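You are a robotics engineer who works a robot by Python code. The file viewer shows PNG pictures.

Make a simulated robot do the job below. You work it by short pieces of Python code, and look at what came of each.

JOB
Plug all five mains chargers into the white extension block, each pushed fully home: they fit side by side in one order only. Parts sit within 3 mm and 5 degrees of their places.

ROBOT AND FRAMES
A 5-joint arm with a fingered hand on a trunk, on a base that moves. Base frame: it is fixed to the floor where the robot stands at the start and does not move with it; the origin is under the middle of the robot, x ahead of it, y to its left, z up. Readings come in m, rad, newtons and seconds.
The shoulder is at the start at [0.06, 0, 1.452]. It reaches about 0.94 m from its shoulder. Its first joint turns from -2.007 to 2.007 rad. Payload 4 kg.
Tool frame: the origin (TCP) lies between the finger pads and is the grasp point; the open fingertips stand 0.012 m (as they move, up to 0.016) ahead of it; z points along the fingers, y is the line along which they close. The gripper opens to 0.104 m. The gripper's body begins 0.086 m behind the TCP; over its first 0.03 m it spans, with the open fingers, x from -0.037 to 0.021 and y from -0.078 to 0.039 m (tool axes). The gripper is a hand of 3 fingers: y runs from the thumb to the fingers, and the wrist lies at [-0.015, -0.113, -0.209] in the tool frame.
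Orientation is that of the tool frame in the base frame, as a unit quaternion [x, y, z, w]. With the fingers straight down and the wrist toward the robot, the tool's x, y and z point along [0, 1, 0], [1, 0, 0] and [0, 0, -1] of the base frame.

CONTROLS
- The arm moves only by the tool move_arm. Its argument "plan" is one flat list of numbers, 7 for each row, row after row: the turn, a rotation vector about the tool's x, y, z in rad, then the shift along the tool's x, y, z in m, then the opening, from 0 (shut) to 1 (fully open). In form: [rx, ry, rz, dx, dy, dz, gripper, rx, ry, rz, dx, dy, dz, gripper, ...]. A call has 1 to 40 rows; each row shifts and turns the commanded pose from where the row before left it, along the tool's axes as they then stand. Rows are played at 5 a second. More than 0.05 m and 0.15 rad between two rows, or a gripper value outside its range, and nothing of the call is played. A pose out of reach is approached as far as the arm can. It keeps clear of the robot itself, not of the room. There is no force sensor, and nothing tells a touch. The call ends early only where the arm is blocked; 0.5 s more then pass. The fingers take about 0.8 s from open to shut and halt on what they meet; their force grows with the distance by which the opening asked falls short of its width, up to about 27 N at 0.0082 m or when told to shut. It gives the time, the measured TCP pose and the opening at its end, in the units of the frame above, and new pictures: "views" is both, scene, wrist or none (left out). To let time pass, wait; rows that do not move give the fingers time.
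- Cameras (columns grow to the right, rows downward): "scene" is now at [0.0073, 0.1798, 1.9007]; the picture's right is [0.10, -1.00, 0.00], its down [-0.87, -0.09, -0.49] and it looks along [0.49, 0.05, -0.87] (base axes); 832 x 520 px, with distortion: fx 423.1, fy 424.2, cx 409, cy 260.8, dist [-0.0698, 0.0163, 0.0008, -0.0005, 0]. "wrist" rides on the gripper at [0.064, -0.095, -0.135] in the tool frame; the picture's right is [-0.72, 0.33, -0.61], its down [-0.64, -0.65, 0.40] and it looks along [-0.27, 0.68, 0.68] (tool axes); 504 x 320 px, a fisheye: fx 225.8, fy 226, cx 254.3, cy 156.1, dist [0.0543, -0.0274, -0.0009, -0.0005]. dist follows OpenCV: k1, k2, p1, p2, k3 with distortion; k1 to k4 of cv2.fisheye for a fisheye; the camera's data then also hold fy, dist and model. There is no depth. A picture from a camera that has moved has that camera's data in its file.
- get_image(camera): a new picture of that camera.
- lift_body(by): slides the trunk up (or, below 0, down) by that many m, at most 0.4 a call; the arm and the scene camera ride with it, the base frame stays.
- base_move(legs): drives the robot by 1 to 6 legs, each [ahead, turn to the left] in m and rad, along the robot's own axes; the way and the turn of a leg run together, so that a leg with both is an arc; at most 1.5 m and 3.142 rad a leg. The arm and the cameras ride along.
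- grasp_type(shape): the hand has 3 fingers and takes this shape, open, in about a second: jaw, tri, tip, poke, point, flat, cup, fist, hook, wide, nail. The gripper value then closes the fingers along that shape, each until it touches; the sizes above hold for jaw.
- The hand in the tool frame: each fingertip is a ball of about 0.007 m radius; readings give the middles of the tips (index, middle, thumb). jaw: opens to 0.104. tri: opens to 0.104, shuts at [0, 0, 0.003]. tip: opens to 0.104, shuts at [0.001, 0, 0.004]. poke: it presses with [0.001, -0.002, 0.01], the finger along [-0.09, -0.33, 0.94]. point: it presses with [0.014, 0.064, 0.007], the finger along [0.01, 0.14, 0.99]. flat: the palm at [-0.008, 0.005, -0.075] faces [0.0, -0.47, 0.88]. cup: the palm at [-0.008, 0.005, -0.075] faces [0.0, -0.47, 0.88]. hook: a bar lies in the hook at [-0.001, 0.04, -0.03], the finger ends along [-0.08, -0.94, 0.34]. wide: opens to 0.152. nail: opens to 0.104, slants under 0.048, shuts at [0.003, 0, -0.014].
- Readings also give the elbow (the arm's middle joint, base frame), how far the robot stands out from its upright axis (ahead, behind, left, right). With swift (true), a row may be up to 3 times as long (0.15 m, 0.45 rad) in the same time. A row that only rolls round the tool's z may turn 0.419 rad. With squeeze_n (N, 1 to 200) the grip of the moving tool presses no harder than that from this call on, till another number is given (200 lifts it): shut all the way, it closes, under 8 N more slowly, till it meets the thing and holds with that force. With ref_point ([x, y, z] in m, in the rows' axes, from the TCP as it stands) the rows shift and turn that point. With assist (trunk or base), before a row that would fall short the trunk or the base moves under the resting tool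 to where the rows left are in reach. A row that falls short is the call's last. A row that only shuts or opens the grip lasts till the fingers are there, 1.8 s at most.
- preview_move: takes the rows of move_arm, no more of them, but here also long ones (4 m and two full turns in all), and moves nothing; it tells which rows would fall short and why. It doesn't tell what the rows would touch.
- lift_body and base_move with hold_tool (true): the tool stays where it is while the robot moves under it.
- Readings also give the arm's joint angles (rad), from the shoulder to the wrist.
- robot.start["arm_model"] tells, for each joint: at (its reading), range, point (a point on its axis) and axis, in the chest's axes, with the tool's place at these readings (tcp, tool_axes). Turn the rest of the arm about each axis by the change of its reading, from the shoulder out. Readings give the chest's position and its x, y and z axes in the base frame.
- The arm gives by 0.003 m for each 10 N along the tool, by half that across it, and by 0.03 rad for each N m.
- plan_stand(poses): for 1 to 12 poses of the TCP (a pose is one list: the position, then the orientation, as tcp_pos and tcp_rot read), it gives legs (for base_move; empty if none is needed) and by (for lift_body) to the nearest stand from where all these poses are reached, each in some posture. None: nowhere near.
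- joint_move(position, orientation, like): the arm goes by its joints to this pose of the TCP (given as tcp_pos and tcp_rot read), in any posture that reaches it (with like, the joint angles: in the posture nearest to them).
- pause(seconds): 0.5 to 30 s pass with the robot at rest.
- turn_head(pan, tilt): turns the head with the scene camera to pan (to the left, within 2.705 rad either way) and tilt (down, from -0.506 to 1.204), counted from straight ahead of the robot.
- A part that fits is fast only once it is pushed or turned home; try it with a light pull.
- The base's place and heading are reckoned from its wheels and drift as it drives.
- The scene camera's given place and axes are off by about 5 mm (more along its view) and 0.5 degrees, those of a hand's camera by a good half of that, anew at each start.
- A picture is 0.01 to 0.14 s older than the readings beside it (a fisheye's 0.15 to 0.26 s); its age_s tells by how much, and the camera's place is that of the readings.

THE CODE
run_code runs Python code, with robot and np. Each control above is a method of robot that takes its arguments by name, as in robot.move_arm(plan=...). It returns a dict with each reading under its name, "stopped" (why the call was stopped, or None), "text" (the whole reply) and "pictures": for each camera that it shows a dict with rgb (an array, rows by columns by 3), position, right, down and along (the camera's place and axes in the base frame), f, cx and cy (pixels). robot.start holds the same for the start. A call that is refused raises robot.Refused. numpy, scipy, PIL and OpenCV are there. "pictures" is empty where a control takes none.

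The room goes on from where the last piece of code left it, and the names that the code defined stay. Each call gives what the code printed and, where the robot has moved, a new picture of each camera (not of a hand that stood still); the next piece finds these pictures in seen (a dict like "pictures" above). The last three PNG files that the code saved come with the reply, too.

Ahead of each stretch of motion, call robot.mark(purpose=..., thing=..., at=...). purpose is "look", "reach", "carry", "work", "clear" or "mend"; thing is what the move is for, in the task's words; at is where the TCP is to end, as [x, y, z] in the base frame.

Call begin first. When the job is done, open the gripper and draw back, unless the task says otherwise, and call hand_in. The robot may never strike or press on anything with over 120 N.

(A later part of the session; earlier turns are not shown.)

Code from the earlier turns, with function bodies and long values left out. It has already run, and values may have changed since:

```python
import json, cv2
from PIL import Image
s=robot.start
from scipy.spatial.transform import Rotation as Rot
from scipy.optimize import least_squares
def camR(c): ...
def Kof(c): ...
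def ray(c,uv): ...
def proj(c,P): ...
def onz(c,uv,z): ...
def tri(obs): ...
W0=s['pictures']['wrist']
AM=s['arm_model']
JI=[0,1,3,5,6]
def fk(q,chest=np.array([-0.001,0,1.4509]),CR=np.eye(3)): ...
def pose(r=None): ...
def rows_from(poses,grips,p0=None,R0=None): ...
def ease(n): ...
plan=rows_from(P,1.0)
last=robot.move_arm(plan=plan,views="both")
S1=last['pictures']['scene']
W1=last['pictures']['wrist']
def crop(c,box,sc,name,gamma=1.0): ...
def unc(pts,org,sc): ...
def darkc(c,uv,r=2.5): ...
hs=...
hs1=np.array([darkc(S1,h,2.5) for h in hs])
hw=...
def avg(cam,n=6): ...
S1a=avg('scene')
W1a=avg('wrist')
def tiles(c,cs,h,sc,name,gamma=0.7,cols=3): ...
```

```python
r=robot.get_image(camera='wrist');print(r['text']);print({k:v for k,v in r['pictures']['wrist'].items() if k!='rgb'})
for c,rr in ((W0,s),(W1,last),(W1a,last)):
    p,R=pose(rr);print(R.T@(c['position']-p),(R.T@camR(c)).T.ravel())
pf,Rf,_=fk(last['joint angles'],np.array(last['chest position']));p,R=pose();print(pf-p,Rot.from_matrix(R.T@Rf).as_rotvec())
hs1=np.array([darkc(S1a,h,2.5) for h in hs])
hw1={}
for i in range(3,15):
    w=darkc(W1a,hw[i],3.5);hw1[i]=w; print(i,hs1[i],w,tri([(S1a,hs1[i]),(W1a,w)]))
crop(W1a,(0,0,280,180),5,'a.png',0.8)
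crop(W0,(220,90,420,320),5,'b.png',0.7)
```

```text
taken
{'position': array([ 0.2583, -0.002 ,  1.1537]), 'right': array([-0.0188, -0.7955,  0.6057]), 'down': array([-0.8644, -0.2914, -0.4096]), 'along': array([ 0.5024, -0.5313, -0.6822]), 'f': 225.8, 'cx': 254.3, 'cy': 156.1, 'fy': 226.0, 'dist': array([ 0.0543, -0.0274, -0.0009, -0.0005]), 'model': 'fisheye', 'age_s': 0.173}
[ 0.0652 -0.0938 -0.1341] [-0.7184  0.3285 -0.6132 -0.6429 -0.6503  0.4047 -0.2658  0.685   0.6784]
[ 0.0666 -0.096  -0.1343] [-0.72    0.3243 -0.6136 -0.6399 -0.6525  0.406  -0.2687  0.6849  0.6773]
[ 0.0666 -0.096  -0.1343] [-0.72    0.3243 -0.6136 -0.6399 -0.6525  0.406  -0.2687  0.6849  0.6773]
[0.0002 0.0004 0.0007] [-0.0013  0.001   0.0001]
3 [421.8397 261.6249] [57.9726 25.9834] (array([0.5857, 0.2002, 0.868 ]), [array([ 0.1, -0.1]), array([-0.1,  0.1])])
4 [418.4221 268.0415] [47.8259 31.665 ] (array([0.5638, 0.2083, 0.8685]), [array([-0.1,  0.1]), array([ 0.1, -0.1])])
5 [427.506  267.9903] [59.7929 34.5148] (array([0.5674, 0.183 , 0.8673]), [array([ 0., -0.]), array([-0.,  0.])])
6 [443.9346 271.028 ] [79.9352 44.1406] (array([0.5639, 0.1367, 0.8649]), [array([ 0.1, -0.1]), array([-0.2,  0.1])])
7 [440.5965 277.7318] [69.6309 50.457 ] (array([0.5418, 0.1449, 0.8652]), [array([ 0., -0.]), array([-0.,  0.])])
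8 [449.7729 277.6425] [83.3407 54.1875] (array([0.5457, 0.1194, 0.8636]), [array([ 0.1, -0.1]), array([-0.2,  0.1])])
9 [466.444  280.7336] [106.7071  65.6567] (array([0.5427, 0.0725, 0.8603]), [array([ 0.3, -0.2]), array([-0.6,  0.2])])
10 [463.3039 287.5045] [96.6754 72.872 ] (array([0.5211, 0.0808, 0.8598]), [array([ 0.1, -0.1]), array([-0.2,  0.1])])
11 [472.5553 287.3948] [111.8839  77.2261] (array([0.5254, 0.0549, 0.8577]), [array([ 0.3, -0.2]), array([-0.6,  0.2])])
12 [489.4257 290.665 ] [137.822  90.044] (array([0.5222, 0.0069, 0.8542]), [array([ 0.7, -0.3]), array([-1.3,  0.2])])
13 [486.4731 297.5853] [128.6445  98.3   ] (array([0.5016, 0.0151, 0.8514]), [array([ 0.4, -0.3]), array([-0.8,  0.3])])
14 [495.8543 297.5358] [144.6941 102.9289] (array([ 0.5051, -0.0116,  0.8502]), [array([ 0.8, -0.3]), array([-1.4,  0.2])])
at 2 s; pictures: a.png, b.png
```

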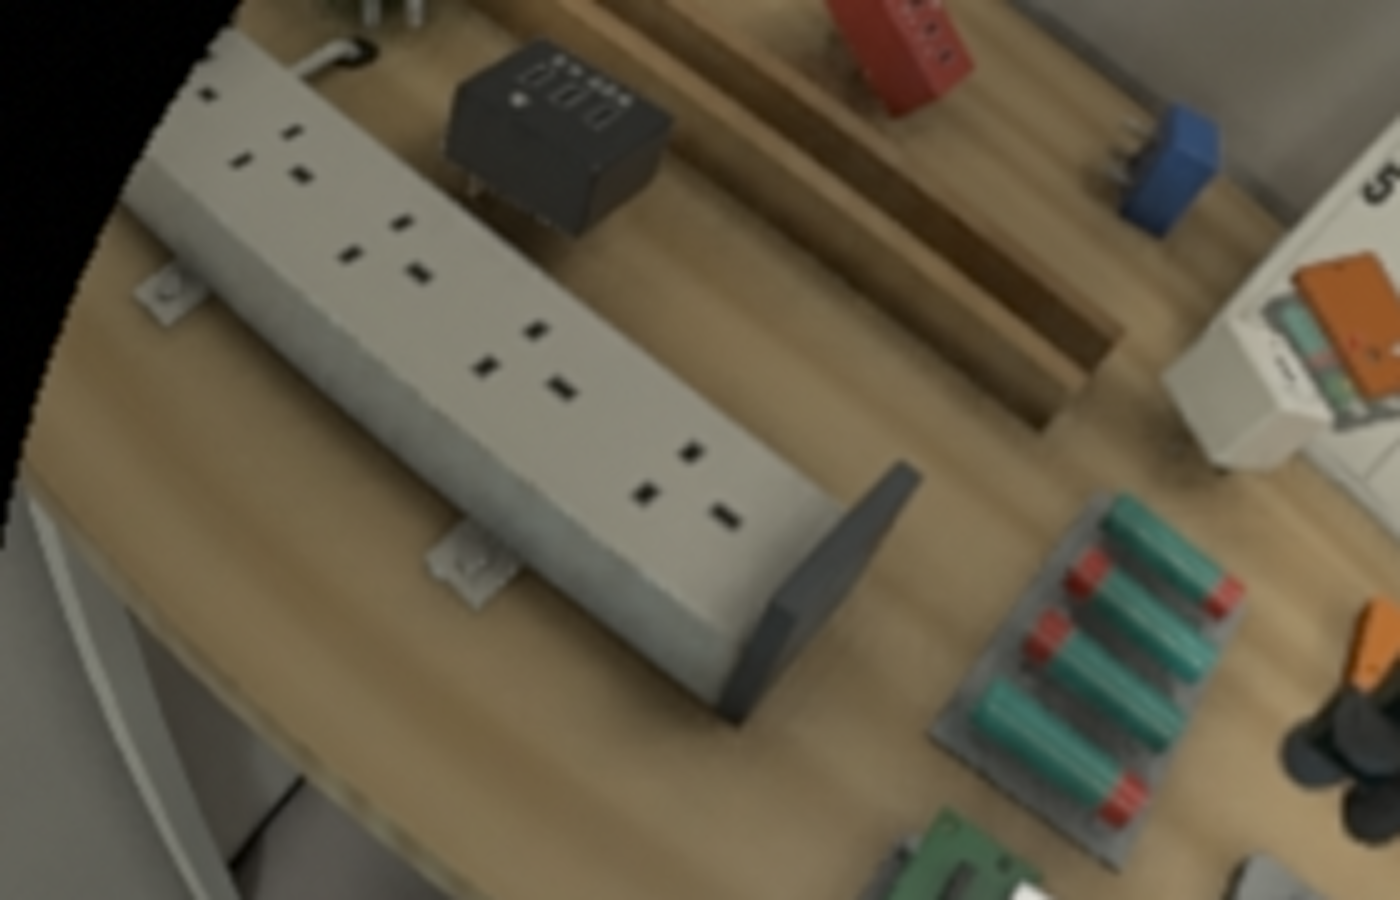

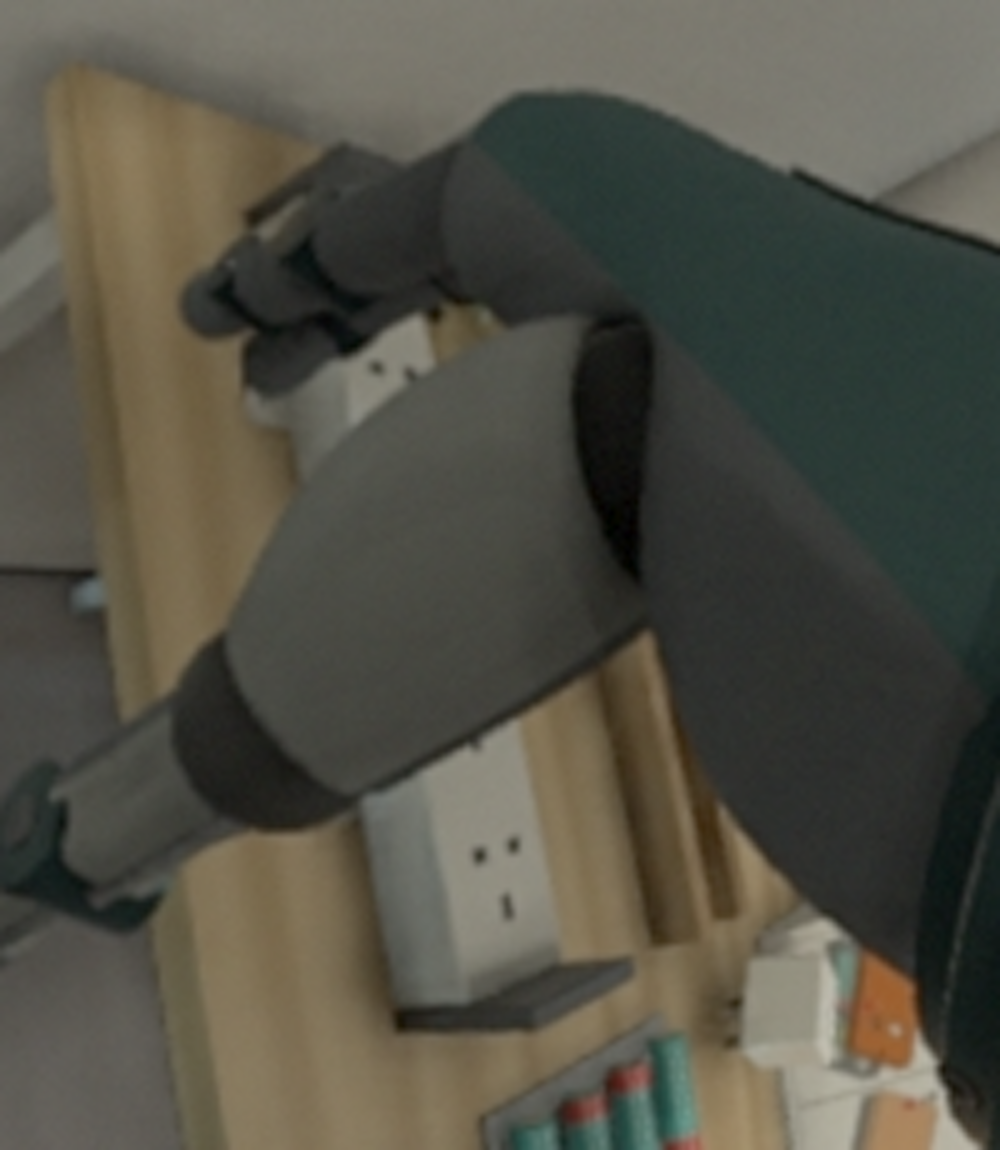

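```python
def toolest(r,c=None):
    # fuse the TCP reading, FK of the joints and the wrist camera's given pose
    p,R=pose(r);ps=[p];Rs=[R]
    CR=np.array(r['chest axes']).T;u_,_,vt=np.linalg.svd(CR);CR=u_@vt
    pf,Rf,_=fk(r['joint angles'],np.array(r['chest position']),CR)
    return p,R,pf,Rf
CAMP=np.array([0.064,-0.095,-0.135]);CAMR=camR(dict(right=[-0.7192,0.3264,-0.6134],down=[-0.6414,-0.6514,0.4053],along=[-0.2672,0.685,0.6779]))
def mkcam(c,p,R):
    d=dict(c);d['position']=p;d['right'],d['down'],d['along']=R[:,0],R[:,1],R[:,2];return d
VIEWS={}
def addview(name,cam,c,r,stop,pts):
    VIEWS[name]=dict(cam=cam,c=c,r=dict(r),stop=stop,pts={k:np.array(v,float) for k,v in pts.items()})
addview('S1','scene',S1a,last,0,{**{f'h{i}':hs1[i] for i in range(15)},'corner':(355.3,285)})
addview('W1','wrist',W1a,last,0,{**{f'h{i}':hw1[i] for i in range(3,15)},'h2':darkc(W1a,unc((207,94),(0,0),5),3)})
w0={12:(514,845),13:(479,855),14:(507,906),4:(377,369)}
addview('W0','wrist',W0,s,0,{**{f'h{i}':darkc(W0,unc(v,(220,90),5),3) for i,v in w0.items()},'corner':(235,103)})
def Rz(a): return Rot.from_rotvec([0,0,a]).as_matrix()
def RV(v): return Rot.from_rotvec(v).as_matrix()
def holesL(pitch,a,b):
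    H=[]
    for k in range(5):
        u=(k-2)*pitch;H+=[(u-b/2,a,0),(u-b/2,-a,0),(u+b/2,0,0)]
    return np.array(H)
PAR=dict(block=np.array([0.55,0.13,0.86,-1.93]),geo=np.array([0.067,0.0111,0.0222]),wrist=np.zeros(6),scene=np.zeros(6))
def viewcam(n,P=None):
    P=P or PAR;V=VIEWS[n];c=V['c'];p=np.array(c['position']);R=camR(c)
    if V['cam']=='wrist':
        pt,Rt=pose(V['r']);p=0.5*(p+pt+Rt@CAMP);R2=Rt@CAMR;R=R@RV(0.5*Rot.from_matrix(R.T@R2).as_rotvec())
    d=P.get('v_'+n,np.zeros(6));p=p+d[:3];R=RV(d[3:])@R
    m=P[V['cam']];p=p+R@m[:3];R=R@RV(m[3:])
    st=P.get('s_%d'%V['stop'],np.zeros(3));Q=Rz(st[2]);p=Q@p+np.r_[st[:2],0];R=Q@R
    return mkcam(c,p,R)
def BA(verbose=True):
    free=sorted({k for V in VIEWS.values() for k in V['pts'] if not (k[0]=='h' and k[1:].isdigit())})
    for k in free:
        if 'p_'+k not in PAR: PAR['p_'+k]=tri([(viewcam(n),V['pts'][k]) for n,V in VIEWS.items() if k in V['pts']])[0]
    for n,V in VIEWS.items():
        PAR.setdefault('v_'+n,np.zeros(6))
        if V['stop']>0: PAR.setdefault('s_%d'%V['stop'],np.zeros(3))
    keys=list(PAR);sz=[len(PAR[k]) for k in keys];off=np.r_[0,np.cumsum(sz)]
    def un(x): return {k:x[off[i]:off[i+1]] for i,k in enumerate(keys)}
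    def res(x,det=False):
        P=un(x);o=[];D={}
        H=holesL(*P['geo'])@Rz(P['block'][3]).T+P['block'][:3]
        for n,V in VIEWS.items():
            ks=list(V['pts'])
            if ks:
                ish=[k[0]=='h' and k[1:].isdigit() for k in ks]
                X=np.array([H[int(k[1:])] if h else P['p_'+k] for k,h in zip(ks,ish)])
                e=proj(viewcam(n,P),X)-np.array([V['pts'][k] for k in ks]);D[n]=e
                o.append((e/np.where(ish,0.15,0.5)[:,None]).ravel())
            o.append(P['v_'+n]/np.r_[[0.0006]*3,[0.0015]*3])
        o.append(P['wrist']/np.r_[[0.003]*3,[0.005]*3]);o.append(P['scene']/np.r_[0.005,0.005,0.008,[0.009]*3])
        o.append((P['geo'][1:]-[0.0111,0.0222])/0.002)
        for k in P:
            if k[:2]=='s_': o.append(P[k]/np.array([0.05,0.05,0.1]))
        return D if det else np.concatenate(o)
    sol=least_squares(res,np.concatenate([PAR[k] for k in keys]),x_scale=0.01,loss='soft_l1',f_scale=3)
    PAR.update({k:v.copy() for k,v in un(sol.x).items()})
    if verbose:
        sd=un(np.sqrt(np.diag(np.linalg.pinv(sol.jac.T@sol.jac))))
        for k in keys:
            if k[:2]!='v_' or verbose>1: print(k,PAR[k],'+-',sd[k])
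        for n,e in res(sol.x,True).items(): print(n,'rms',np.sqrt((e**2).mean()).round(2),end='; ')
        print()
BA(2)
```

```text
block [ 0.5311  0.1234  0.8817 -1.9341] +- [0.0046 0.0025 0.0046 0.0047]
geo [0.0666 0.0113 0.0224] +- [0.0007 0.0001 0.0003]
wrist [-0.0013  0.0014 -0.0014  0.0023 -0.0004  0.0015] +- [0.0021 0.002  0.0026 0.0034 0.0028 0.0032]
scene [-0.      0.001  -0.0051 -0.006   0.0058  0.0026] +- [0.0044 0.0045 0.0065 0.0046 0.0045 0.0044]
p_corner [0.4962 0.3711 0.8476] +- [0.0052 0.0043 0.0057]
v_S1 [-0.     -0.      0.     -0.0001  0.0002 -0.0001] +- [0.0006 0.0006 0.0006 0.0015 0.0015 0.0015]
v_W1 [ 0.      0.0001  0.0001 -0.0002  0.      0.0008] +- [0.0006 0.0006 0.0006 0.0014 0.0015 0.0015]
v_W0 [ 0.     -0.0001 -0.0001  0.0003  0.0001 -0.0008] +- [0.0006 0.0006 0.0006 0.0014 0.0014 0.0014]
S1 rms 0.07; W1 rms 0.03; W0 rms 0.1;
at 2 s; pictures: none, as the robot has not moved
```

```python
def tl(pt,cen,h,sc,idx,cols=3):
    T=2*h*sc;o=np.array([(idx%cols)*T,(idx//cols)*T]);return (np.array(pt,float)-o+0.5)/sc-0.5+np.array(cen)-h
SC=[(410,218),(455,251),(488,197),(541,199),(562,249)];WC=[(75,12),(112,28),(180,12),(233,34),(250,80)]
sS=lambda p,i: tl(p,SC[i],22,11,i);sW=lambda p,i: tl(p,WC[i],28,9,i)
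def boxfit(obs,x0,prior=None):
    def res(x):
        R=RV(x[3:6]);o=[]
        for n,sg,uv in obs: o+=list(proj(viewcam(n),x[:3]+R@(np.array(sg)*x[6:9]/2))-uv)
        if prior: o+=list(prior(x))
        return np.array(o)
    so=least_squares(res,x0,x_scale=0.01);x=so.x;R=RV(x[3:6])
    cs=np.array([x[:3]+R@(np.array([a,b,c])*x[6:9]/2) for a in(-1,1) for b in(-1,1) for c in(-1,1)])
    print('centre',x[:3],'dims mm',x[6:9]*1000,'rms',np.sqrt((so.fun**2).mean()).round(2),'zmin',cs[:,2].min().round(4));print(' axes',R.T.round(3).tolist())
    return x
ub=PAR['block'][3]
B={}
ob=[('S1',(-1,1,1),sS((637,92),1)),('S1',(1,1,1),sS((888,165),1)),('S1',(-1,-1,-1),sS((575,305),1)),('S1',(1,-1,-1),sS((826,380),1)),
('W1',(-1,1,1),sW((722,70),1)),('W1',(1,1,1),sW((960,213),1)),('W1',(1,-1,1),sW((820,300),1)),('W1',(-1,-1,1),sW((575,155),1)),('W1',(-1,-1,-1),sW((550,280),1)),('W1',(1,-1,-1),sW((787,430),1)),('W1',(1,1,-1),sW((930,310),1))]
B['black']=boxfit(ob,np.r_[0.62,0.1,0.89,0,0,ub,0.06,0.045,0.035])
ob=[('S1',(-1,1,1),sS((1162,82),2)),('S1',(1,1,1),sS((1376,238),2)),('S1',(1,-1,1),sS((1336,368),2)),('S1',(-1,-1,1),sS((1122,218),2)),('S1',(-1,-1,-1),sS((1057,255),2)),('S1',(1,-1,-1),sS((1275,410),2)),('S1',(-1,1,-1),sS((1095,130),2)),
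('W1',(1,1,1),sW((1396,265),2)),('W1',(1,-1,1),sW((1320,320),2)),('W1',(1,-1,-1),sW((1247,360),2))]
B['red']=boxfit(ob,np.r_[0.82,0.0,0.89,0,0,ub-0.2,0.08,0.045,0.035])
ob=[('S1',(-1,1,1),sS((765,572),4)),('S1',(1,1,1),sS((895,712),4)),('S1',(1,-1,1),sS((768,778),4)),('S1',(-1,-1,1),sS((645,638),4)),('S1',(-1,-1,-1),sS((570,732),4)),('S1',(1,-1,-1),sS((692,874),4)),
('W1',(-1,-1,1),sW((712,612),4)),('W1',(1,-1,1),sW((815,772),4)),('W1',(1,1,1),sW((908,795),4)),('W1',(-1,-1,-1),sW((598,715),4)),('W1',(1,-1,-1),sW((692,875),4)),('W1',(1,1,-1),sW((795,882),4))]
B['white']=boxfit(ob,np.r_[0.65,-0.2,0.89,0,0,ub-0.8,0.05,0.045,0.05])
ob=[('S1',(-1,1,1),sS((218,597),3)),('S1',(1,1,1),sS((320,598),3)),('S1',(1,-1,1),sS((342,735),3)),('S1',(-1,-1,1),sS((240,730),3)),('S1',(-1,-1,-1),sS((190,855),3)),('S1',(1,-1,-1),sS((287,860),3)),
('W1',(-1,1,1),sW((275,632),3)),('W1',(1,1,1),sW((345,672),3)),('W1',(1,-1,1),sW((350,752),3)),('W1',(-1,-1,1),sW((275,712),3)),('W1',(-1,-1,-1),sW((172,832),3)),('W1',(1,-1,-1),sW((247,882),3))]
B['blue']=boxfit(ob,np.r_[0.83,-0.16,0.87,0,0,ub+0.4,0.025,0.045,0.05])
ob=[('S1',(1,-1,1),sS((205,240),0)),('S1',(1,1,1),sS((320,125),0)),('S1',(-1,-1,1),sS((88,238),0)),('S1',(-1,1,1),sS((205,120),0)),('S1',(1,1,-1),sS((402,262),0)),('S1',(1,-1,-1),sS((280,378),0)),('S1',(-1,-1,-1),sS((168,370),0))]
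def pr(x):
    R=RV(x[3:6]);cs=np.array([x[:3]+R@(np.array([a,b,c])*x[6:9]/2) for a in(-1,1) for b in(-1,1) for c in(-1,1)]);return [(cs[:,2].min()-0.849)*1000]
B['green']=boxfit(ob,np.r_[0.72,0.25,0.88,(Rot.from_rotvec([0,0,ub])*Rot.from_rotvec([0,-0.7,0])).as_rotvec(),0.045,0.045,0.05],pr)
```

```text
centre [0.6123 0.1026 0.8868] dims mm [65.9239 47.3593 29.7549] rms 0.39 zmin 0.8709
 axes [[-0.246, -0.969, 0.019], [0.969, -0.246, 0.017], [-0.012, 0.023, 1.0]]
centre [0.8122 0.009  0.8796] dims mm [77.9292 47.9397 28.1014] rms 0.27 zmin 0.8476
 axes [[-0.198, -0.841, -0.504], [0.972, -0.236, 0.011], [-0.128, -0.488, 0.864]]
centre [ 0.6464 -0.199   0.8883] dims mm [48.2591 50.2434 39.5714] rms 0.18 zmin 0.8633
 axes [[-0.793, -0.609, -0.007], [0.595, -0.772, -0.222], [0.13, -0.18, 0.975]]
centre [ 0.8262 -0.1552  0.8758] dims mm [27.2623 48.3918 54.004 ] rms 0.28 zmin 0.8484
 axes [[0.058, -0.998, -0.007], [0.998, 0.058, -0.013], [0.014, -0.006, 1.0]]
centre [0.7093 0.2389 0.8831] dims mm [48.7478 49.9665 45.3998] rms 0.15 zmin 0.849
 axes [[-0.405, -0.669, 0.623], [0.835, -0.549, -0.047], [0.373, 0.501, 0.781]]
at 2 s; pictures: none, as the robot has not moved
```

```python
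def blockT():
    return PAR['block'][:3].copy(),Rz(PAR['block'][3])
def toB(P): 
    o,R=blockT();return (np.array(P)-o)@R
def frB(P):
    o,R=blockT();return np.array(P)@R.T+o
# charger model: pose (o,R), l,r,w,h
def boxedges(lo,hi):
    V=np.array([[x,y,z] for x in(lo[0],hi[0]) for y in(lo[1],hi[1]) for z in(lo[2],hi[2])])
    E=[(0,1),(2,3),(4,5),(6,7),(0,2),(1,3),(4,6),(5,7),(0,4),(1,5),(2,6),(3,7)]
    return [(V[a],V[b]) for a,b in E]
PINS=[((-0.0131,0.0079,-0.0177),(-0.0091,0.0143,0)),((-0.0131,-0.0143,-0.0177),(-0.0091,-0.0079,0)),((0.0071,-0.002,-0.0227),(0.0151,0.002,0))]
def chedges(m):
    E=[(a,b,0) for a,b in boxedges((-m['l'],-m['w']/2,0),(m['r'],m['w']/2,m['h']))]
    for lo,hi in PINS: E+=[(a,b,1) for a,b in boxedges(lo,hi)]
    return [(m['o']+m['R']@a,m['o']+m['R']@b,k) for a,b,k in E]
def overlay(c,cen,h,sc,edges,gamma=0.6,both=True):
    u,v=int(round(cen[0])),int(round(cen[1]));pad=h+300
    im=np.pad(c['rgb'].astype(np.float32),((pad,pad),(pad,pad),(0,0)))
    u=int(np.clip(u,-290,c['rgb'].shape[1]+290));v=int(np.clip(v,-290,c['rgb'].shape[0]+290))
    a=cv2.resize(im[v-h+pad:v+h+pad,u-h+pad:u+h+pad]/255,None,fx=sc,fy=sc,interpolation=cv2.INTER_CUBIC)
    a=(np.clip(a,0,1)**gamma*255).astype(np.uint8);b=a.copy()
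    for A,Bb,k in edges:
        P=proj(c,A+np.linspace(0,1,9)[:,None]*(Bb-A));P=((P-[u-h,v-h]+0.5)*sc-0.5)
        cv2.polylines(b,[np.round(P*16).astype(np.int32)],False,[(255,255,0),(0,255,255),(255,0,255),(0,255,0)][k],1,cv2.LINE_AA,4)
    return np.vstack([a,b]) if both else b
def frombox(x,ax,l):
    # ax: 3x3 mapping charger axes to box axes
    R=RV(x[3:6])@np.array(ax,float).T;d=np.abs(np.array(ax,float))@x[6:9]
    o=x[:3]+R@np.array([-d[0]/2+l,0,-d[2]/2]);return dict(o=o,R=R,l=l,r=d[0]-l,w=d[1],h=d[2])
M={}
M['black']=frombox(B['black'],np.eye(3),0.022)
M['red']=frombox(B['red'],[[-1,0,0],[0,-1,0],[0,0,1]],0.043)
M['white']=frombox(B['white'],[[0,-1,0],[1,0,0],[0,0,1]],0.022)
M['green']=frombox(B['green'],np.eye(3),0.034)
M['blue']=frombox(B['blue'],[[0,0,1],[0,-1,0],[1,0,0]],0.027)
def show(views,names,name,span=0.06,size=300,gamma=0.6):
    rows=[]
    for n in views:
        c=viewcam(n);T=[]
        for k in names:
            m=M[k];cen=m['o']+m['R']@np.array([(m['r']-m['l'])/2,0,m['h']/2-0.008]);uv=proj(c,cen)
            h=int(span*c['f']/np.linalg.norm(cen-c['position']))+1;sc=int(np.ceil(size/(2*h)))+1
            t=overlay(c,uv,h,sc,chedges(m),gamma);T.append(cv2.resize(t,(size,2*size),interpolation=cv2.INTER_AREA))
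        rows.append(np.hstack(T))
    Image.fromarray(np.vstack(rows)).save(name)
show(['S1'],['green','black','red','blue','white'],'a.png',0.055,380)
show(['W1'],['green','black','red','blue','white'],'b.png',0.06,380)
cS,cW=viewcam('S1'),viewcam('W1')
zt=PAR['block'][2]
print('right wall/top junction',toB(onz(cW,unc([(728,630),(840,515)],(0,0),5),zt)))
print('front edge',toB(onz(cW,unc([(150,158),(450,410),(700,612)],(0,0),5),zt)),'back',toB(onz(cW,unc([(250,40),(560,290),(820,495)],(0,0),5),zt)))
print('S left junction',toB(onz(cS,unc([(253,668),(300,585)],(340,130),5),zt)),'right',toB(onz(cS,unc([(812,905),(852,812)],(340,130),5),zt)))
crop(S1a,(378,228,438,298),14,'c.png',0.7)
```

```text
right wall/top junction [[ 0.1683 -0.0312  0.    ]
 [ 0.1697  0.0279  0.    ]]
front edge [[-0.1057 -0.0349  0.    ]
 [ 0.0603 -0.0311  0.    ]
 [ 0.1589 -0.0321  0.    ]] back [[-0.1414  0.0314  0.    ]
 [ 0.0479  0.0303  0.    ]
 [ 0.1607  0.0294  0.    ]]
S left junction [[-0.1538 -0.032   0.    ]
 [-0.1545  0.0269  0.    ]] right [[ 0.1721 -0.0278  0.    ]
 [ 0.173   0.0318  0.    ]]
at 2 s; pictures: a.png, b.png, c.png
```

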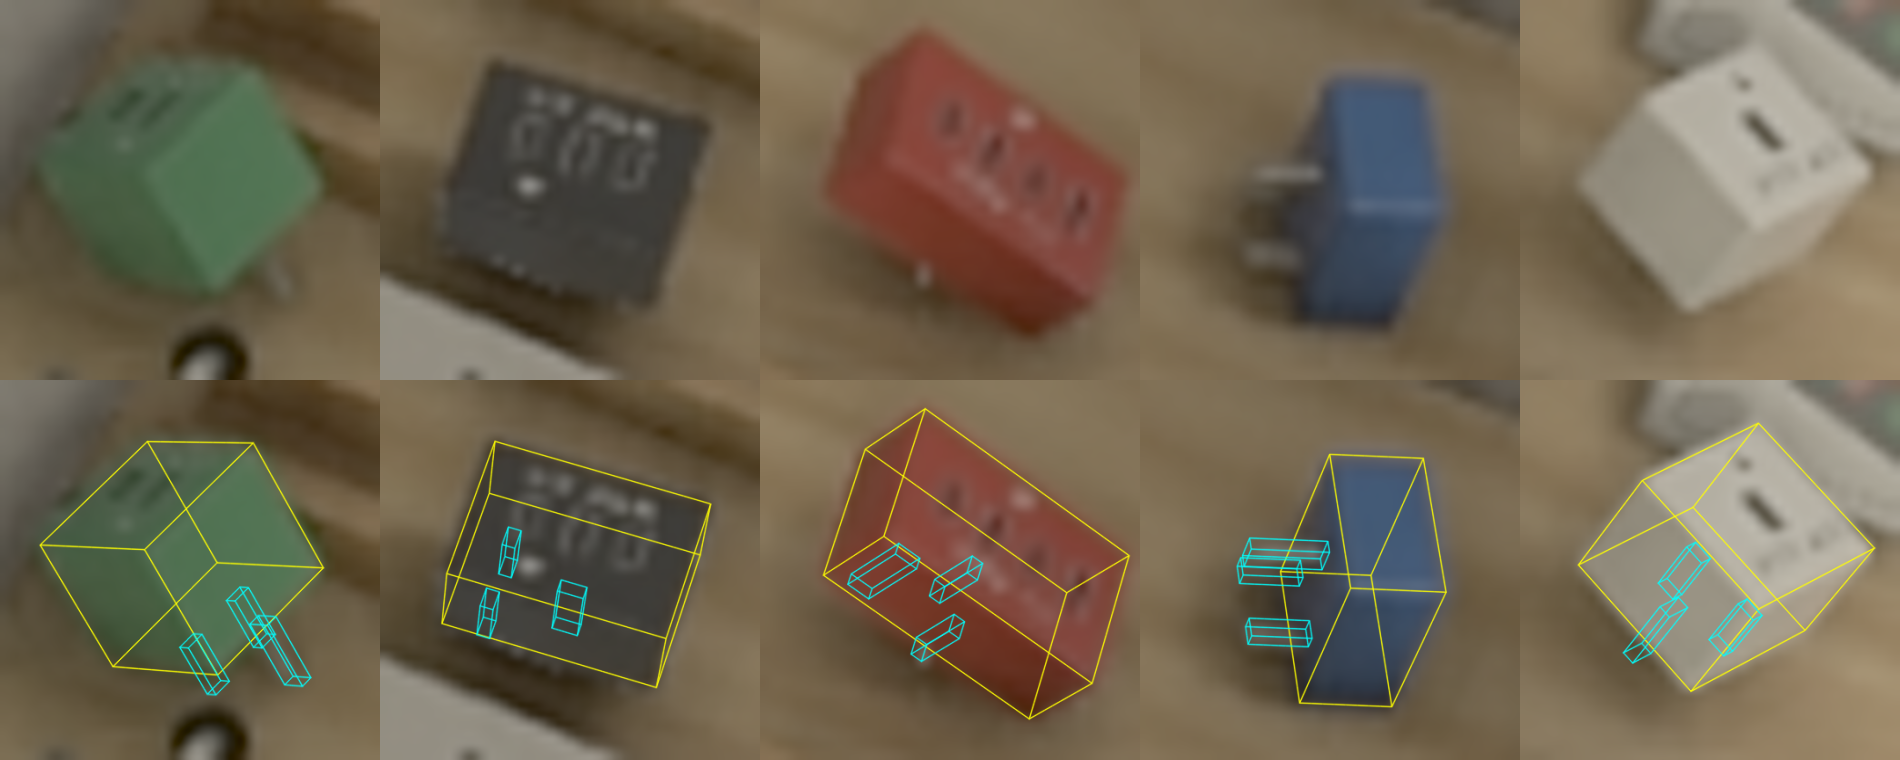

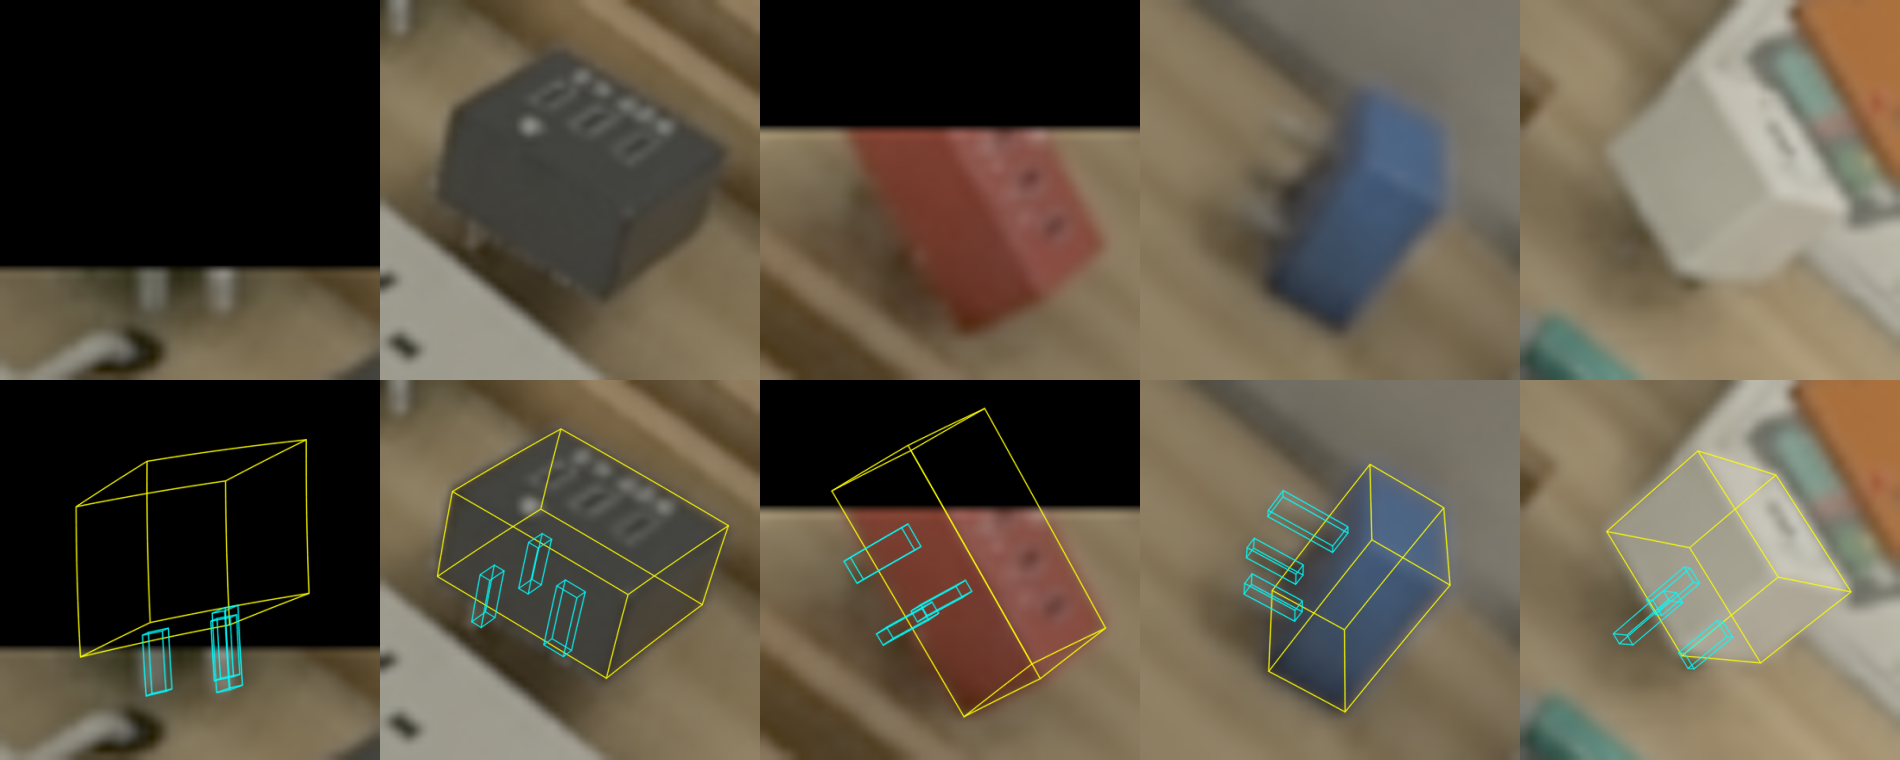

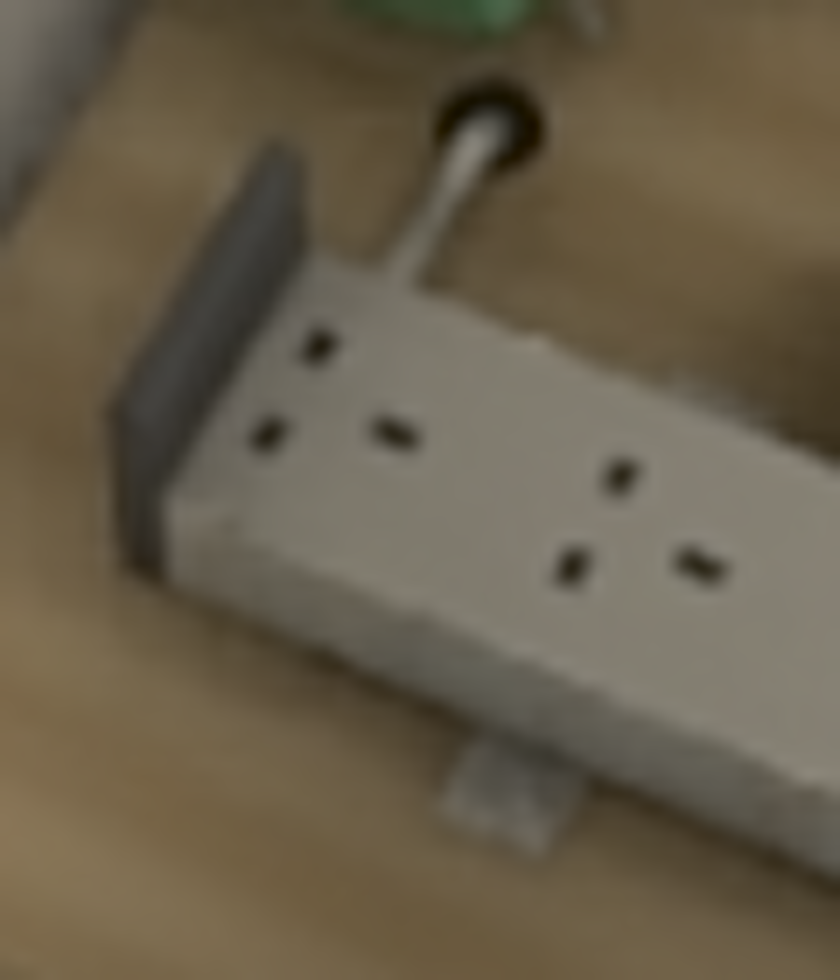

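```python
c0=viewcam('W0');ZT=0.849
print('base rim W0',[onz(c0,p,0.25).round(3) for p in [(25,268),(67,243),(100,252),(130,275),(148,315)]])
print('dark thing',[onz(c0,p,0.25).round(3) for p in [(35,292),(52,286),(66,318)]])
print('base rim W1',[onz(cW,p,0.25).round(3) for p in [(33,284),(48,262),(80,254),(112,262),(142,283),(162,315)]])
print('chest',[onz(cS,p,1.33).round(3) for p in [(387,500),(398,395),(420,380),(470,377),(540,383),(645,500)]])
f5=lambda p: unc(p,(340,130),5);f5w=lambda p: unc(p,(0,0),5)
for n,a,b in [('near rail R bottom front',f5((962,672)),f5w((1042,433))),('far rail R top back',f5((1003,568)),f5w((1125,333))),('near rail top back',f5((978,628)),f5w((1088,378))),('wall R top back',f5((873,788)),f5w((903,460))),('wall R bottom front',f5((818,945)),f5w((738,725)))]:
    X,e=tri([(cS,a),(cW,b)]);print(n,toB(X),e)
print('back edge',toB(onz(cS,[f5((515,62)),f5((1150,298))],ZT)))
print('poster foot',toB(onz(cS,[f5((1072,527)),(697,292)],ZT)))
print('rail L',toB(onz(cS,[f5((372,318)),f5((362,338))],ZT+0.03)))
print('wall floor',toB(onz(cS,[(347,412),(378,365),(290,519),(345,425)],0)),'table edge',toB(onz(cS,[(355.3,285),(520,366),(740,459)],ZT)))
print('handle',toB(onz(cS,[(252,388),(273,402),(242,455)],1.05)))
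print('headphones',toB(onz(cS,[(690,427),(790,463)],ZT)))
print('robot',toB([0,0,0]))
for k,m in M.items():
    cen=m['o']+m['R']@np.array([(m['r']-m['l'])/2,0,m['h']/2]);print(k,toB(cen),(blockT()[1].T@m['R']).T.round(2).tolist())
crop(W0,(0,200,180,320),7,'a.png',0.6)
crop(S1a,(360,360,680,520),4,'b.png',0.6)
```

```text
base rim W0 [array([-0.117,  0.222,  0.25 ]), array([0.08 , 0.264, 0.25 ]), array([0.188, 0.199, 0.25 ]), array([0.26 , 0.085, 0.25 ]), array([ 0.253, -0.079,  0.25 ])]
dark thing [array([-0.113,  0.136,  0.25 ]), array([-0.035,  0.139,  0.25 ]), array([-0.039,  0.022,  0.25 ])]
base rim W1 [array([0.119, 0.233, 0.25 ]), array([0.214, 0.181, 0.25 ]), array([0.274, 0.066, 0.25 ]), array([ 0.27 , -0.055,  0.25 ]), array([ 0.21 , -0.173,  0.25 ]), array([ 0.092, -0.255,  0.25 ])]
chest [array([-0.008,  0.202,  1.33 ]), array([0.117, 0.202, 1.33 ]), array([0.14 , 0.174, 1.33 ]), array([0.15 , 0.107, 1.33 ]), array([0.15 , 0.012, 1.33 ]), array([ 0.017, -0.112,  1.33 ])]
near rail R bottom front [ 0.2011  0.1601 -0.0323] [array([-0.2, -0. ]), array([0.2, 0.1])]
far rail R top back [ 0.2001  0.2202 -0.0075] [array([-0.1, -0. ]), array([0.1, 0. ])]
near rail top back [ 0.2003  0.1759 -0.0075] [array([0.3, 0.1]), array([-0.4, -0.2])]
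wall R top back [0.177  0.0336 0.0301] [array([-0.1,  0. ]), array([0.1, 0. ])]
wall R bottom front [ 0.1839 -0.0302 -0.0391] [array([-0.2,  0.1]), array([ 0.5, -0.1])]
back edge [[-0.2193  0.4785 -0.0327]
 [ 0.2267  0.4757 -0.0327]]
poster foot [[ 0.2307  0.2844 -0.0327]
 [ 0.658   0.2855 -0.0327]]
rail L [[-0.2012  0.2165 -0.0027]
 [-0.2     0.2002 -0.0027]]
wall floor [[-0.2347 -0.3512 -0.8817]
 [-0.2114 -0.1096 -0.8817]
 [-0.2324 -0.807  -0.8817]
 [-0.2156 -0.4017 -0.8817]] table edge [[-0.2181 -0.1203 -0.0327]
 [ 0.2671 -0.134  -0.0327]
 [ 0.8202 -0.1184 -0.0327]]
handle [[-0.2241 -0.486   0.1683]
 [-0.1706 -0.4895  0.1683]
 [-0.1679 -0.5971  0.1683]]
headphones [[ 0.6954 -0.0962 -0.0327]
 [ 0.9351 -0.0758 -0.0327]]
robot [ 0.3041 -0.4525 -0.8817]
black [-0.0094  0.0834  0.0051] [[0.99, 0.11, 0.02], [-0.11, 0.99, 0.02], [-0.02, -0.02, 1.0]]
red [ 0.0071  0.3034 -0.0021] [[-0.86, -0.11, 0.5], [0.12, -0.99, -0.01], [0.5, 0.05, 0.86]]
white [0.2604 0.2224 0.0066] [[-0.51, -0.83, 0.22], [0.85, -0.52, -0.01], [0.12, 0.19, 0.98]]
green [-0.1712  0.1256  0.0014] [[0.77, -0.14, 0.62], [0.22, 0.98, -0.05], [-0.6, 0.17, 0.78]]
blue [ 0.1556  0.3749 -0.0059] [[0.0, 0.02, 1.0], [0.41, -0.91, 0.01], [0.91, 0.41, -0.01]]
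at 2 s; pictures: a.png, b.png
```

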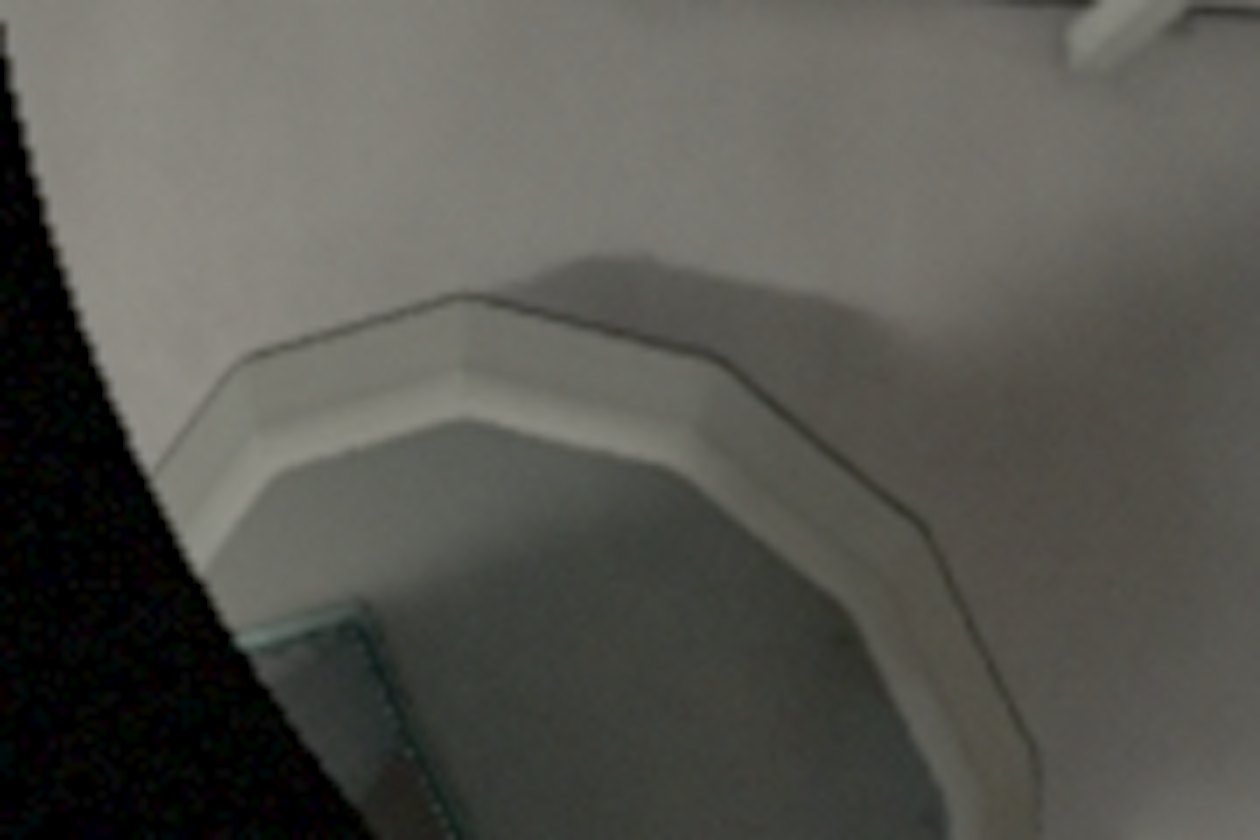

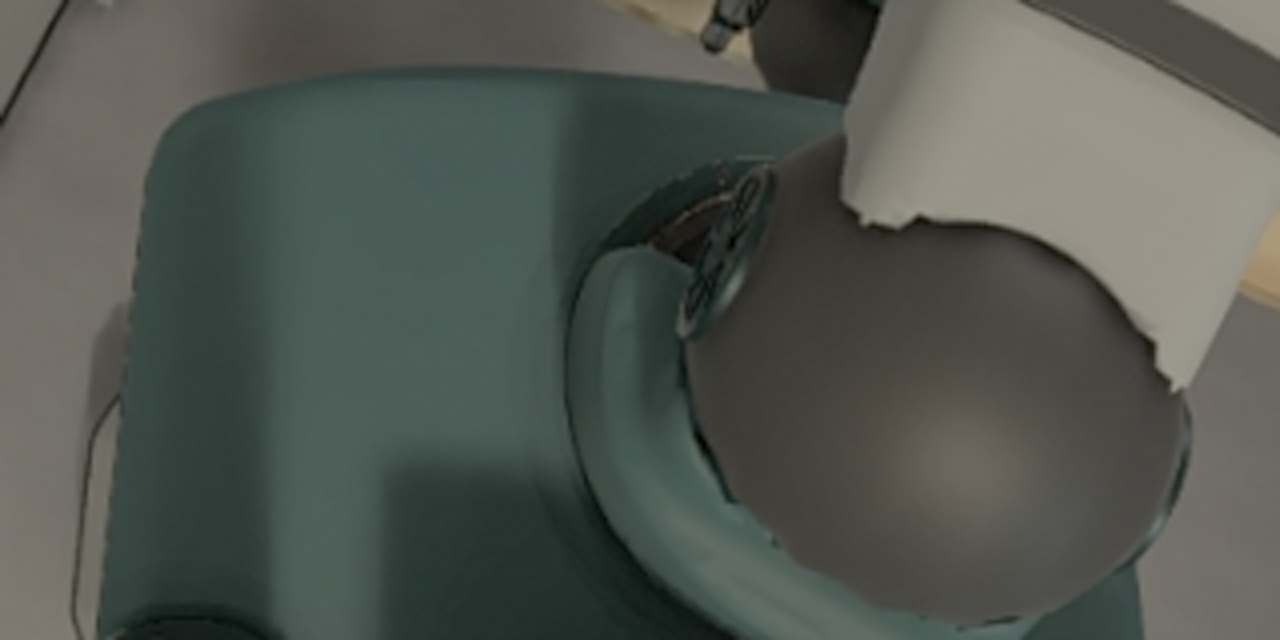

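```python
STOP=0
def stopT(k=None):
    st=PAR.get('s_%d'%(STOP if k is None else k),np.zeros(3));return np.r_[st[:2],0],Rz(st[2])
def B2O(p,R=None):
    o,Rb=blockT();t,Q=stopT();pw=o+Rb@np.array(p,float);po=Q.T@(pw-t)
    return po if R is None else (po,Q.T@Rb@R)
def O2B(p,R=None):
    o,Rb=blockT();t,Q=stopT();pb=Rb.T@(Q@np.array(p,float)+t-o)
    return pb if R is None else (pb,Rb.T@Q@R)
def chest(r=None):
    r=r or last;CR=np.array(r['chest axes']).T
    return np.array(r['chest position'],float),Rz(np.arctan2(CR[1,0]-CR[0,1],CR[0,0]+CR[1,1]))
RNG=np.array(AM['range'])
def q7(x): return np.array([x[0],x[1],0,x[2],0,x[3],x[4]])
def q5(q): return np.array(q)[JI]
LO=RNG[JI,0];HI=RNG[JI,1]
def ik(p,R,ch,x0=None,wo=0.05):
    def res(x):
        pf,Rf,_=fk(q7(x),*ch);return np.r_[pf-p,wo*Rot.from_matrix(R.T@Rf).as_rotvec()]
    best=None
    sh=ch[0]+ch[1]@np.array([0.06,0,0]);d=ch[1].T@(p-sh);j1=np.clip(-np.arctan2(d[1],d[0]),-1.9,1.9)
    for x in ([x0] if x0 is not None else [[j1,1.3,1.6,-0.6,0],[j1,1.3,1.2,0.9,2.6],[j1,1.3,1.2,0.9,-2.6]]):
        so=least_squares(res,np.clip(x,LO+1e-4,HI-1e-4),bounds=(LO,HI))
        if best is None or so.cost<best.cost: best=so
    return best.x,np.linalg.norm(best.fun[:3]),best.fun[3:]/wo
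def ikp(p,th,roll,ch,x0):
    # th = sum of the three pitch joints
    def mk(y): return np.array([y[0],y[1],y[2],th-y[1]-y[2],roll])
    so=least_squares(lambda y: fk(q7(mk(y)),*ch)[0]-p,np.clip(x0[:3],LO[:3]+1e-4,HI[:3]-1e-4),bounds=(LO[:3],HI[:3]))
    return mk(so.x),np.linalg.norm(so.fun)
def graspR(alpha,sgn=1):
    # tool axes in the charger's frame; alpha>0: the hand leans to the earth-pin end
    z=np.array([-np.sin(alpha),0,-np.cos(alpha)]);y=np.array([0,sgn,0.]);return np.array([np.cross(y,z),y,z]).T
RHO=np.array(AM['tool_axes'])@np.array(AM['axis'][6]);print('roll axis in tool',RHO)
WR=np.array(AM['tool_axes'])@(np.array(AM['point'][5])-np.array(AM['tcp']));print('wrist',WR)
def standS(p,R,v0=-0.36):
    # shoulder u on the track v0 from which the pose (block frame) is reached
    rho=R@RHO;w=p+R@WR;return w[0]+(v0-w[1])*rho[0]/rho[1]
def chestB(S,v0=-0.36,z=1.30): return np.array([S+0.06,v0,z-PAR['block'][2]]),Rz(np.pi)
def chk(name,p,R,v0=-0.36,z=1.30):
    S=standS(p,R,v0);x,e,eo=ik(p,R,chestB(S,v0,z));print(f'{name:14s} S={S:.3f} q={x.round(2)} err {e*1000:.1f}mm {np.degrees(np.linalg.norm(eo)):.1f}deg wrist {(p+R@WR).round(3)} cam {(p+R@CAMP).round(3)}')
def mB(k):
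    o,R=blockT();m=M[k];return R.T@(m['o']-o),R.T@m['R']
def sock(i): return np.array([(i-3)*PAR['geo'][0],0,0])
d2r=np.radians
for k,al,sg,g,i in [('black',21,1,(0.006,0,0.019),1),('green',68,1,(-0.004,0,0.027),4),('red',10,-1,(-0.003,0,0.017),5)]:
    o,R=mB(k);chk(k+' pick',o+R@g,R@graspR(d2r(al),sg));chk(k+' put',sock(i)+g,graspR(d2r(al),sg))
o,R=mB('blue')
for al in (110,115,120,125): chk('blue pick %d'%al,o+R@(0.008,0,0.014),R@graspR(d2r(al),-1))
for al in (55,60): chk('blue put',sock(3)+(0,0,0.016),graspR(d2r(al),1))
```

```text
roll axis in tool [-0.      0.6019  0.7987]
wrist [-0.0151 -0.1135 -0.2092]
black pick     S=0.282 q=[ 1.04  1.07  1.96 -0.63  0.53] err 0.0mm 0.0deg wrist [ 0.084 -0.023  0.199] cam [-0.017 -0.016  0.156]
black put      S=0.079 q=[ 1.13  1.02  2.33 -0.94  0.57] err 0.0mm 0.0deg wrist [-0.038 -0.113  0.209] cam [-0.139 -0.095  0.168]
green pick     S=0.066 q=[ 1.18  1.1   1.96 -0.68  0.79] err 0.0mm 0.0deg wrist [-0.079 -0.002  0.188] cam [-0.178  0.037  0.162]
green put      S=0.566 q=[ 0.68  1.38  1.72 -1.23  1.33] err 0.0mm 0.0deg wrist [ 0.262 -0.113  0.091] cam [ 0.164 -0.095  0.137]
red pick       S=0.452 q=[1.02 1.7  0.4  0.31 0.54] err 0.0mm 0.0deg wrist [0.108 0.2   0.191] cam [0.007 0.206 0.149]
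red put        S=0.043 q=[1.8  1.09 1.66 1.05 2.86] err 0.0mm 0.0deg wrist [0.152 0.113 0.226] cam [0.217 0.095 0.139]
blue pick 110  S=0.148 q=[ 1.57  1.4   0.98  0.05 -0.54] err 0.0mm 0.0deg wrist [0.15  0.251 0.206] cam [0.098 0.247 0.109]
blue pick 115  S=0.080 q=[ 1.66  1.4   1.   -0.01 -0.66] err 0.0mm 0.0deg wrist [0.134 0.244 0.2  ] cam [0.09  0.243 0.1  ]
blue pick 120  S=0.019 q=[ 1.74  1.42  0.99 -0.06 -0.77] err 0.0mm 0.0deg wrist [0.119 0.237 0.193] cam [0.083 0.239 0.089]
blue pick 125  S=-0.035 q=[ 1.8   1.45  0.96 -0.11 -0.86] err 0.0mm 0.0deg wrist [0.104 0.23  0.184] cam [0.076 0.236 0.078]
blue put       S=0.448 q=[ 0.74  1.28  1.89 -1.12  1.17] err 0.0mm 0.0deg wrist [ 0.18  -0.113  0.124] cam [ 0.074 -0.095  0.146]
blue put       S=0.472 q=[ 0.72  1.33  1.81 -1.16  1.24] err 0.0mm 0.0deg wrist [ 0.189 -0.113  0.108] cam [ 0.085 -0.095  0.139]
at 2 s; pictures: none, as the robot has not moved
```

```python
robot.mark(purpose="reach",thing="black charger",at=[0.612,0.103,0.89])
last=robot.base_move(legs=[[0.099,0.0],[0.0,1.2075],[-0.058,0.0]]);print(last['text'])
STOP=1
last=robot.turn_head(pan=-1.15,tilt=1.0);print(last['text'])
print(O2B(last['chest position']),O2B(last['tcp_pos']))
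```

```text
time: 7.7
tcp_pos: [0.2855, 0.2052, 1.0192]
tcp_rot: [0.393, 0.92, 0.001, -0.004]
gripper_width: 0.1035
shape: jaw
fingertips: [[0.0059, 0.0577, 0.0034], [-0.0107, 0.0589, 0.0042], [0.0002, -0.0601, 0.0026]]
joint angles: [0.435, 1.192, 0.0, 2.545, 0.0, -1.239, 0.014]
elbow: [0.3382, 0.2272, 1.541]
trunk travel left (down, up): [-0.965, 0.025]
robot x, y, heading: [0.0811, -0.0541, 1.205]
stands out: [0.442, 0.286, 0.326, 0.326]
chest position: [0.0799, -0.0545, 1.4515]
chest axes: [[0.355, 0.9349, -0.0009], [-0.9349, 0.355, 0.0], [0.0003, 0.0008, 1.0]]
head pan, tilt: [0.098, 1.059]
time: 9.6
tcp_pos: [0.2861, 0.2046, 1.0182]
tcp_rot: [0.393, 0.92, 0.001, -0.004]
gripper_width: 0.1035
shape: jaw
fingertips: [[0.0059, 0.0577, 0.0034], [-0.0107, 0.0589, 0.0042], [0.0002, -0.0601, 0.0026]]
joint angles: [0.435, 1.192, 0.0, 2.545, 0.0, -1.239, 0.014]
elbow: [0.3382, 0.2272, 1.541]
trunk travel left (down, up): [-0.965, 0.025]
robot x, y, heading: [0.0811, -0.0541, 1.205]
stands out: [0.441, 0.286, 0.326, 0.326]
chest position: [0.0786, -0.0551, 1.4514]
chest axes: [[0.3549, 0.9349, 0.0], [-0.9349, 0.3549, 0.0], [0.0, 0.0, 1.0]]
head pan, tilt: [-1.15, 0.998]
[ 0.3277 -0.3595  0.5697] [ 0.0112 -0.2578  0.1365]
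at 10 s; pictures: scene, wrist
```

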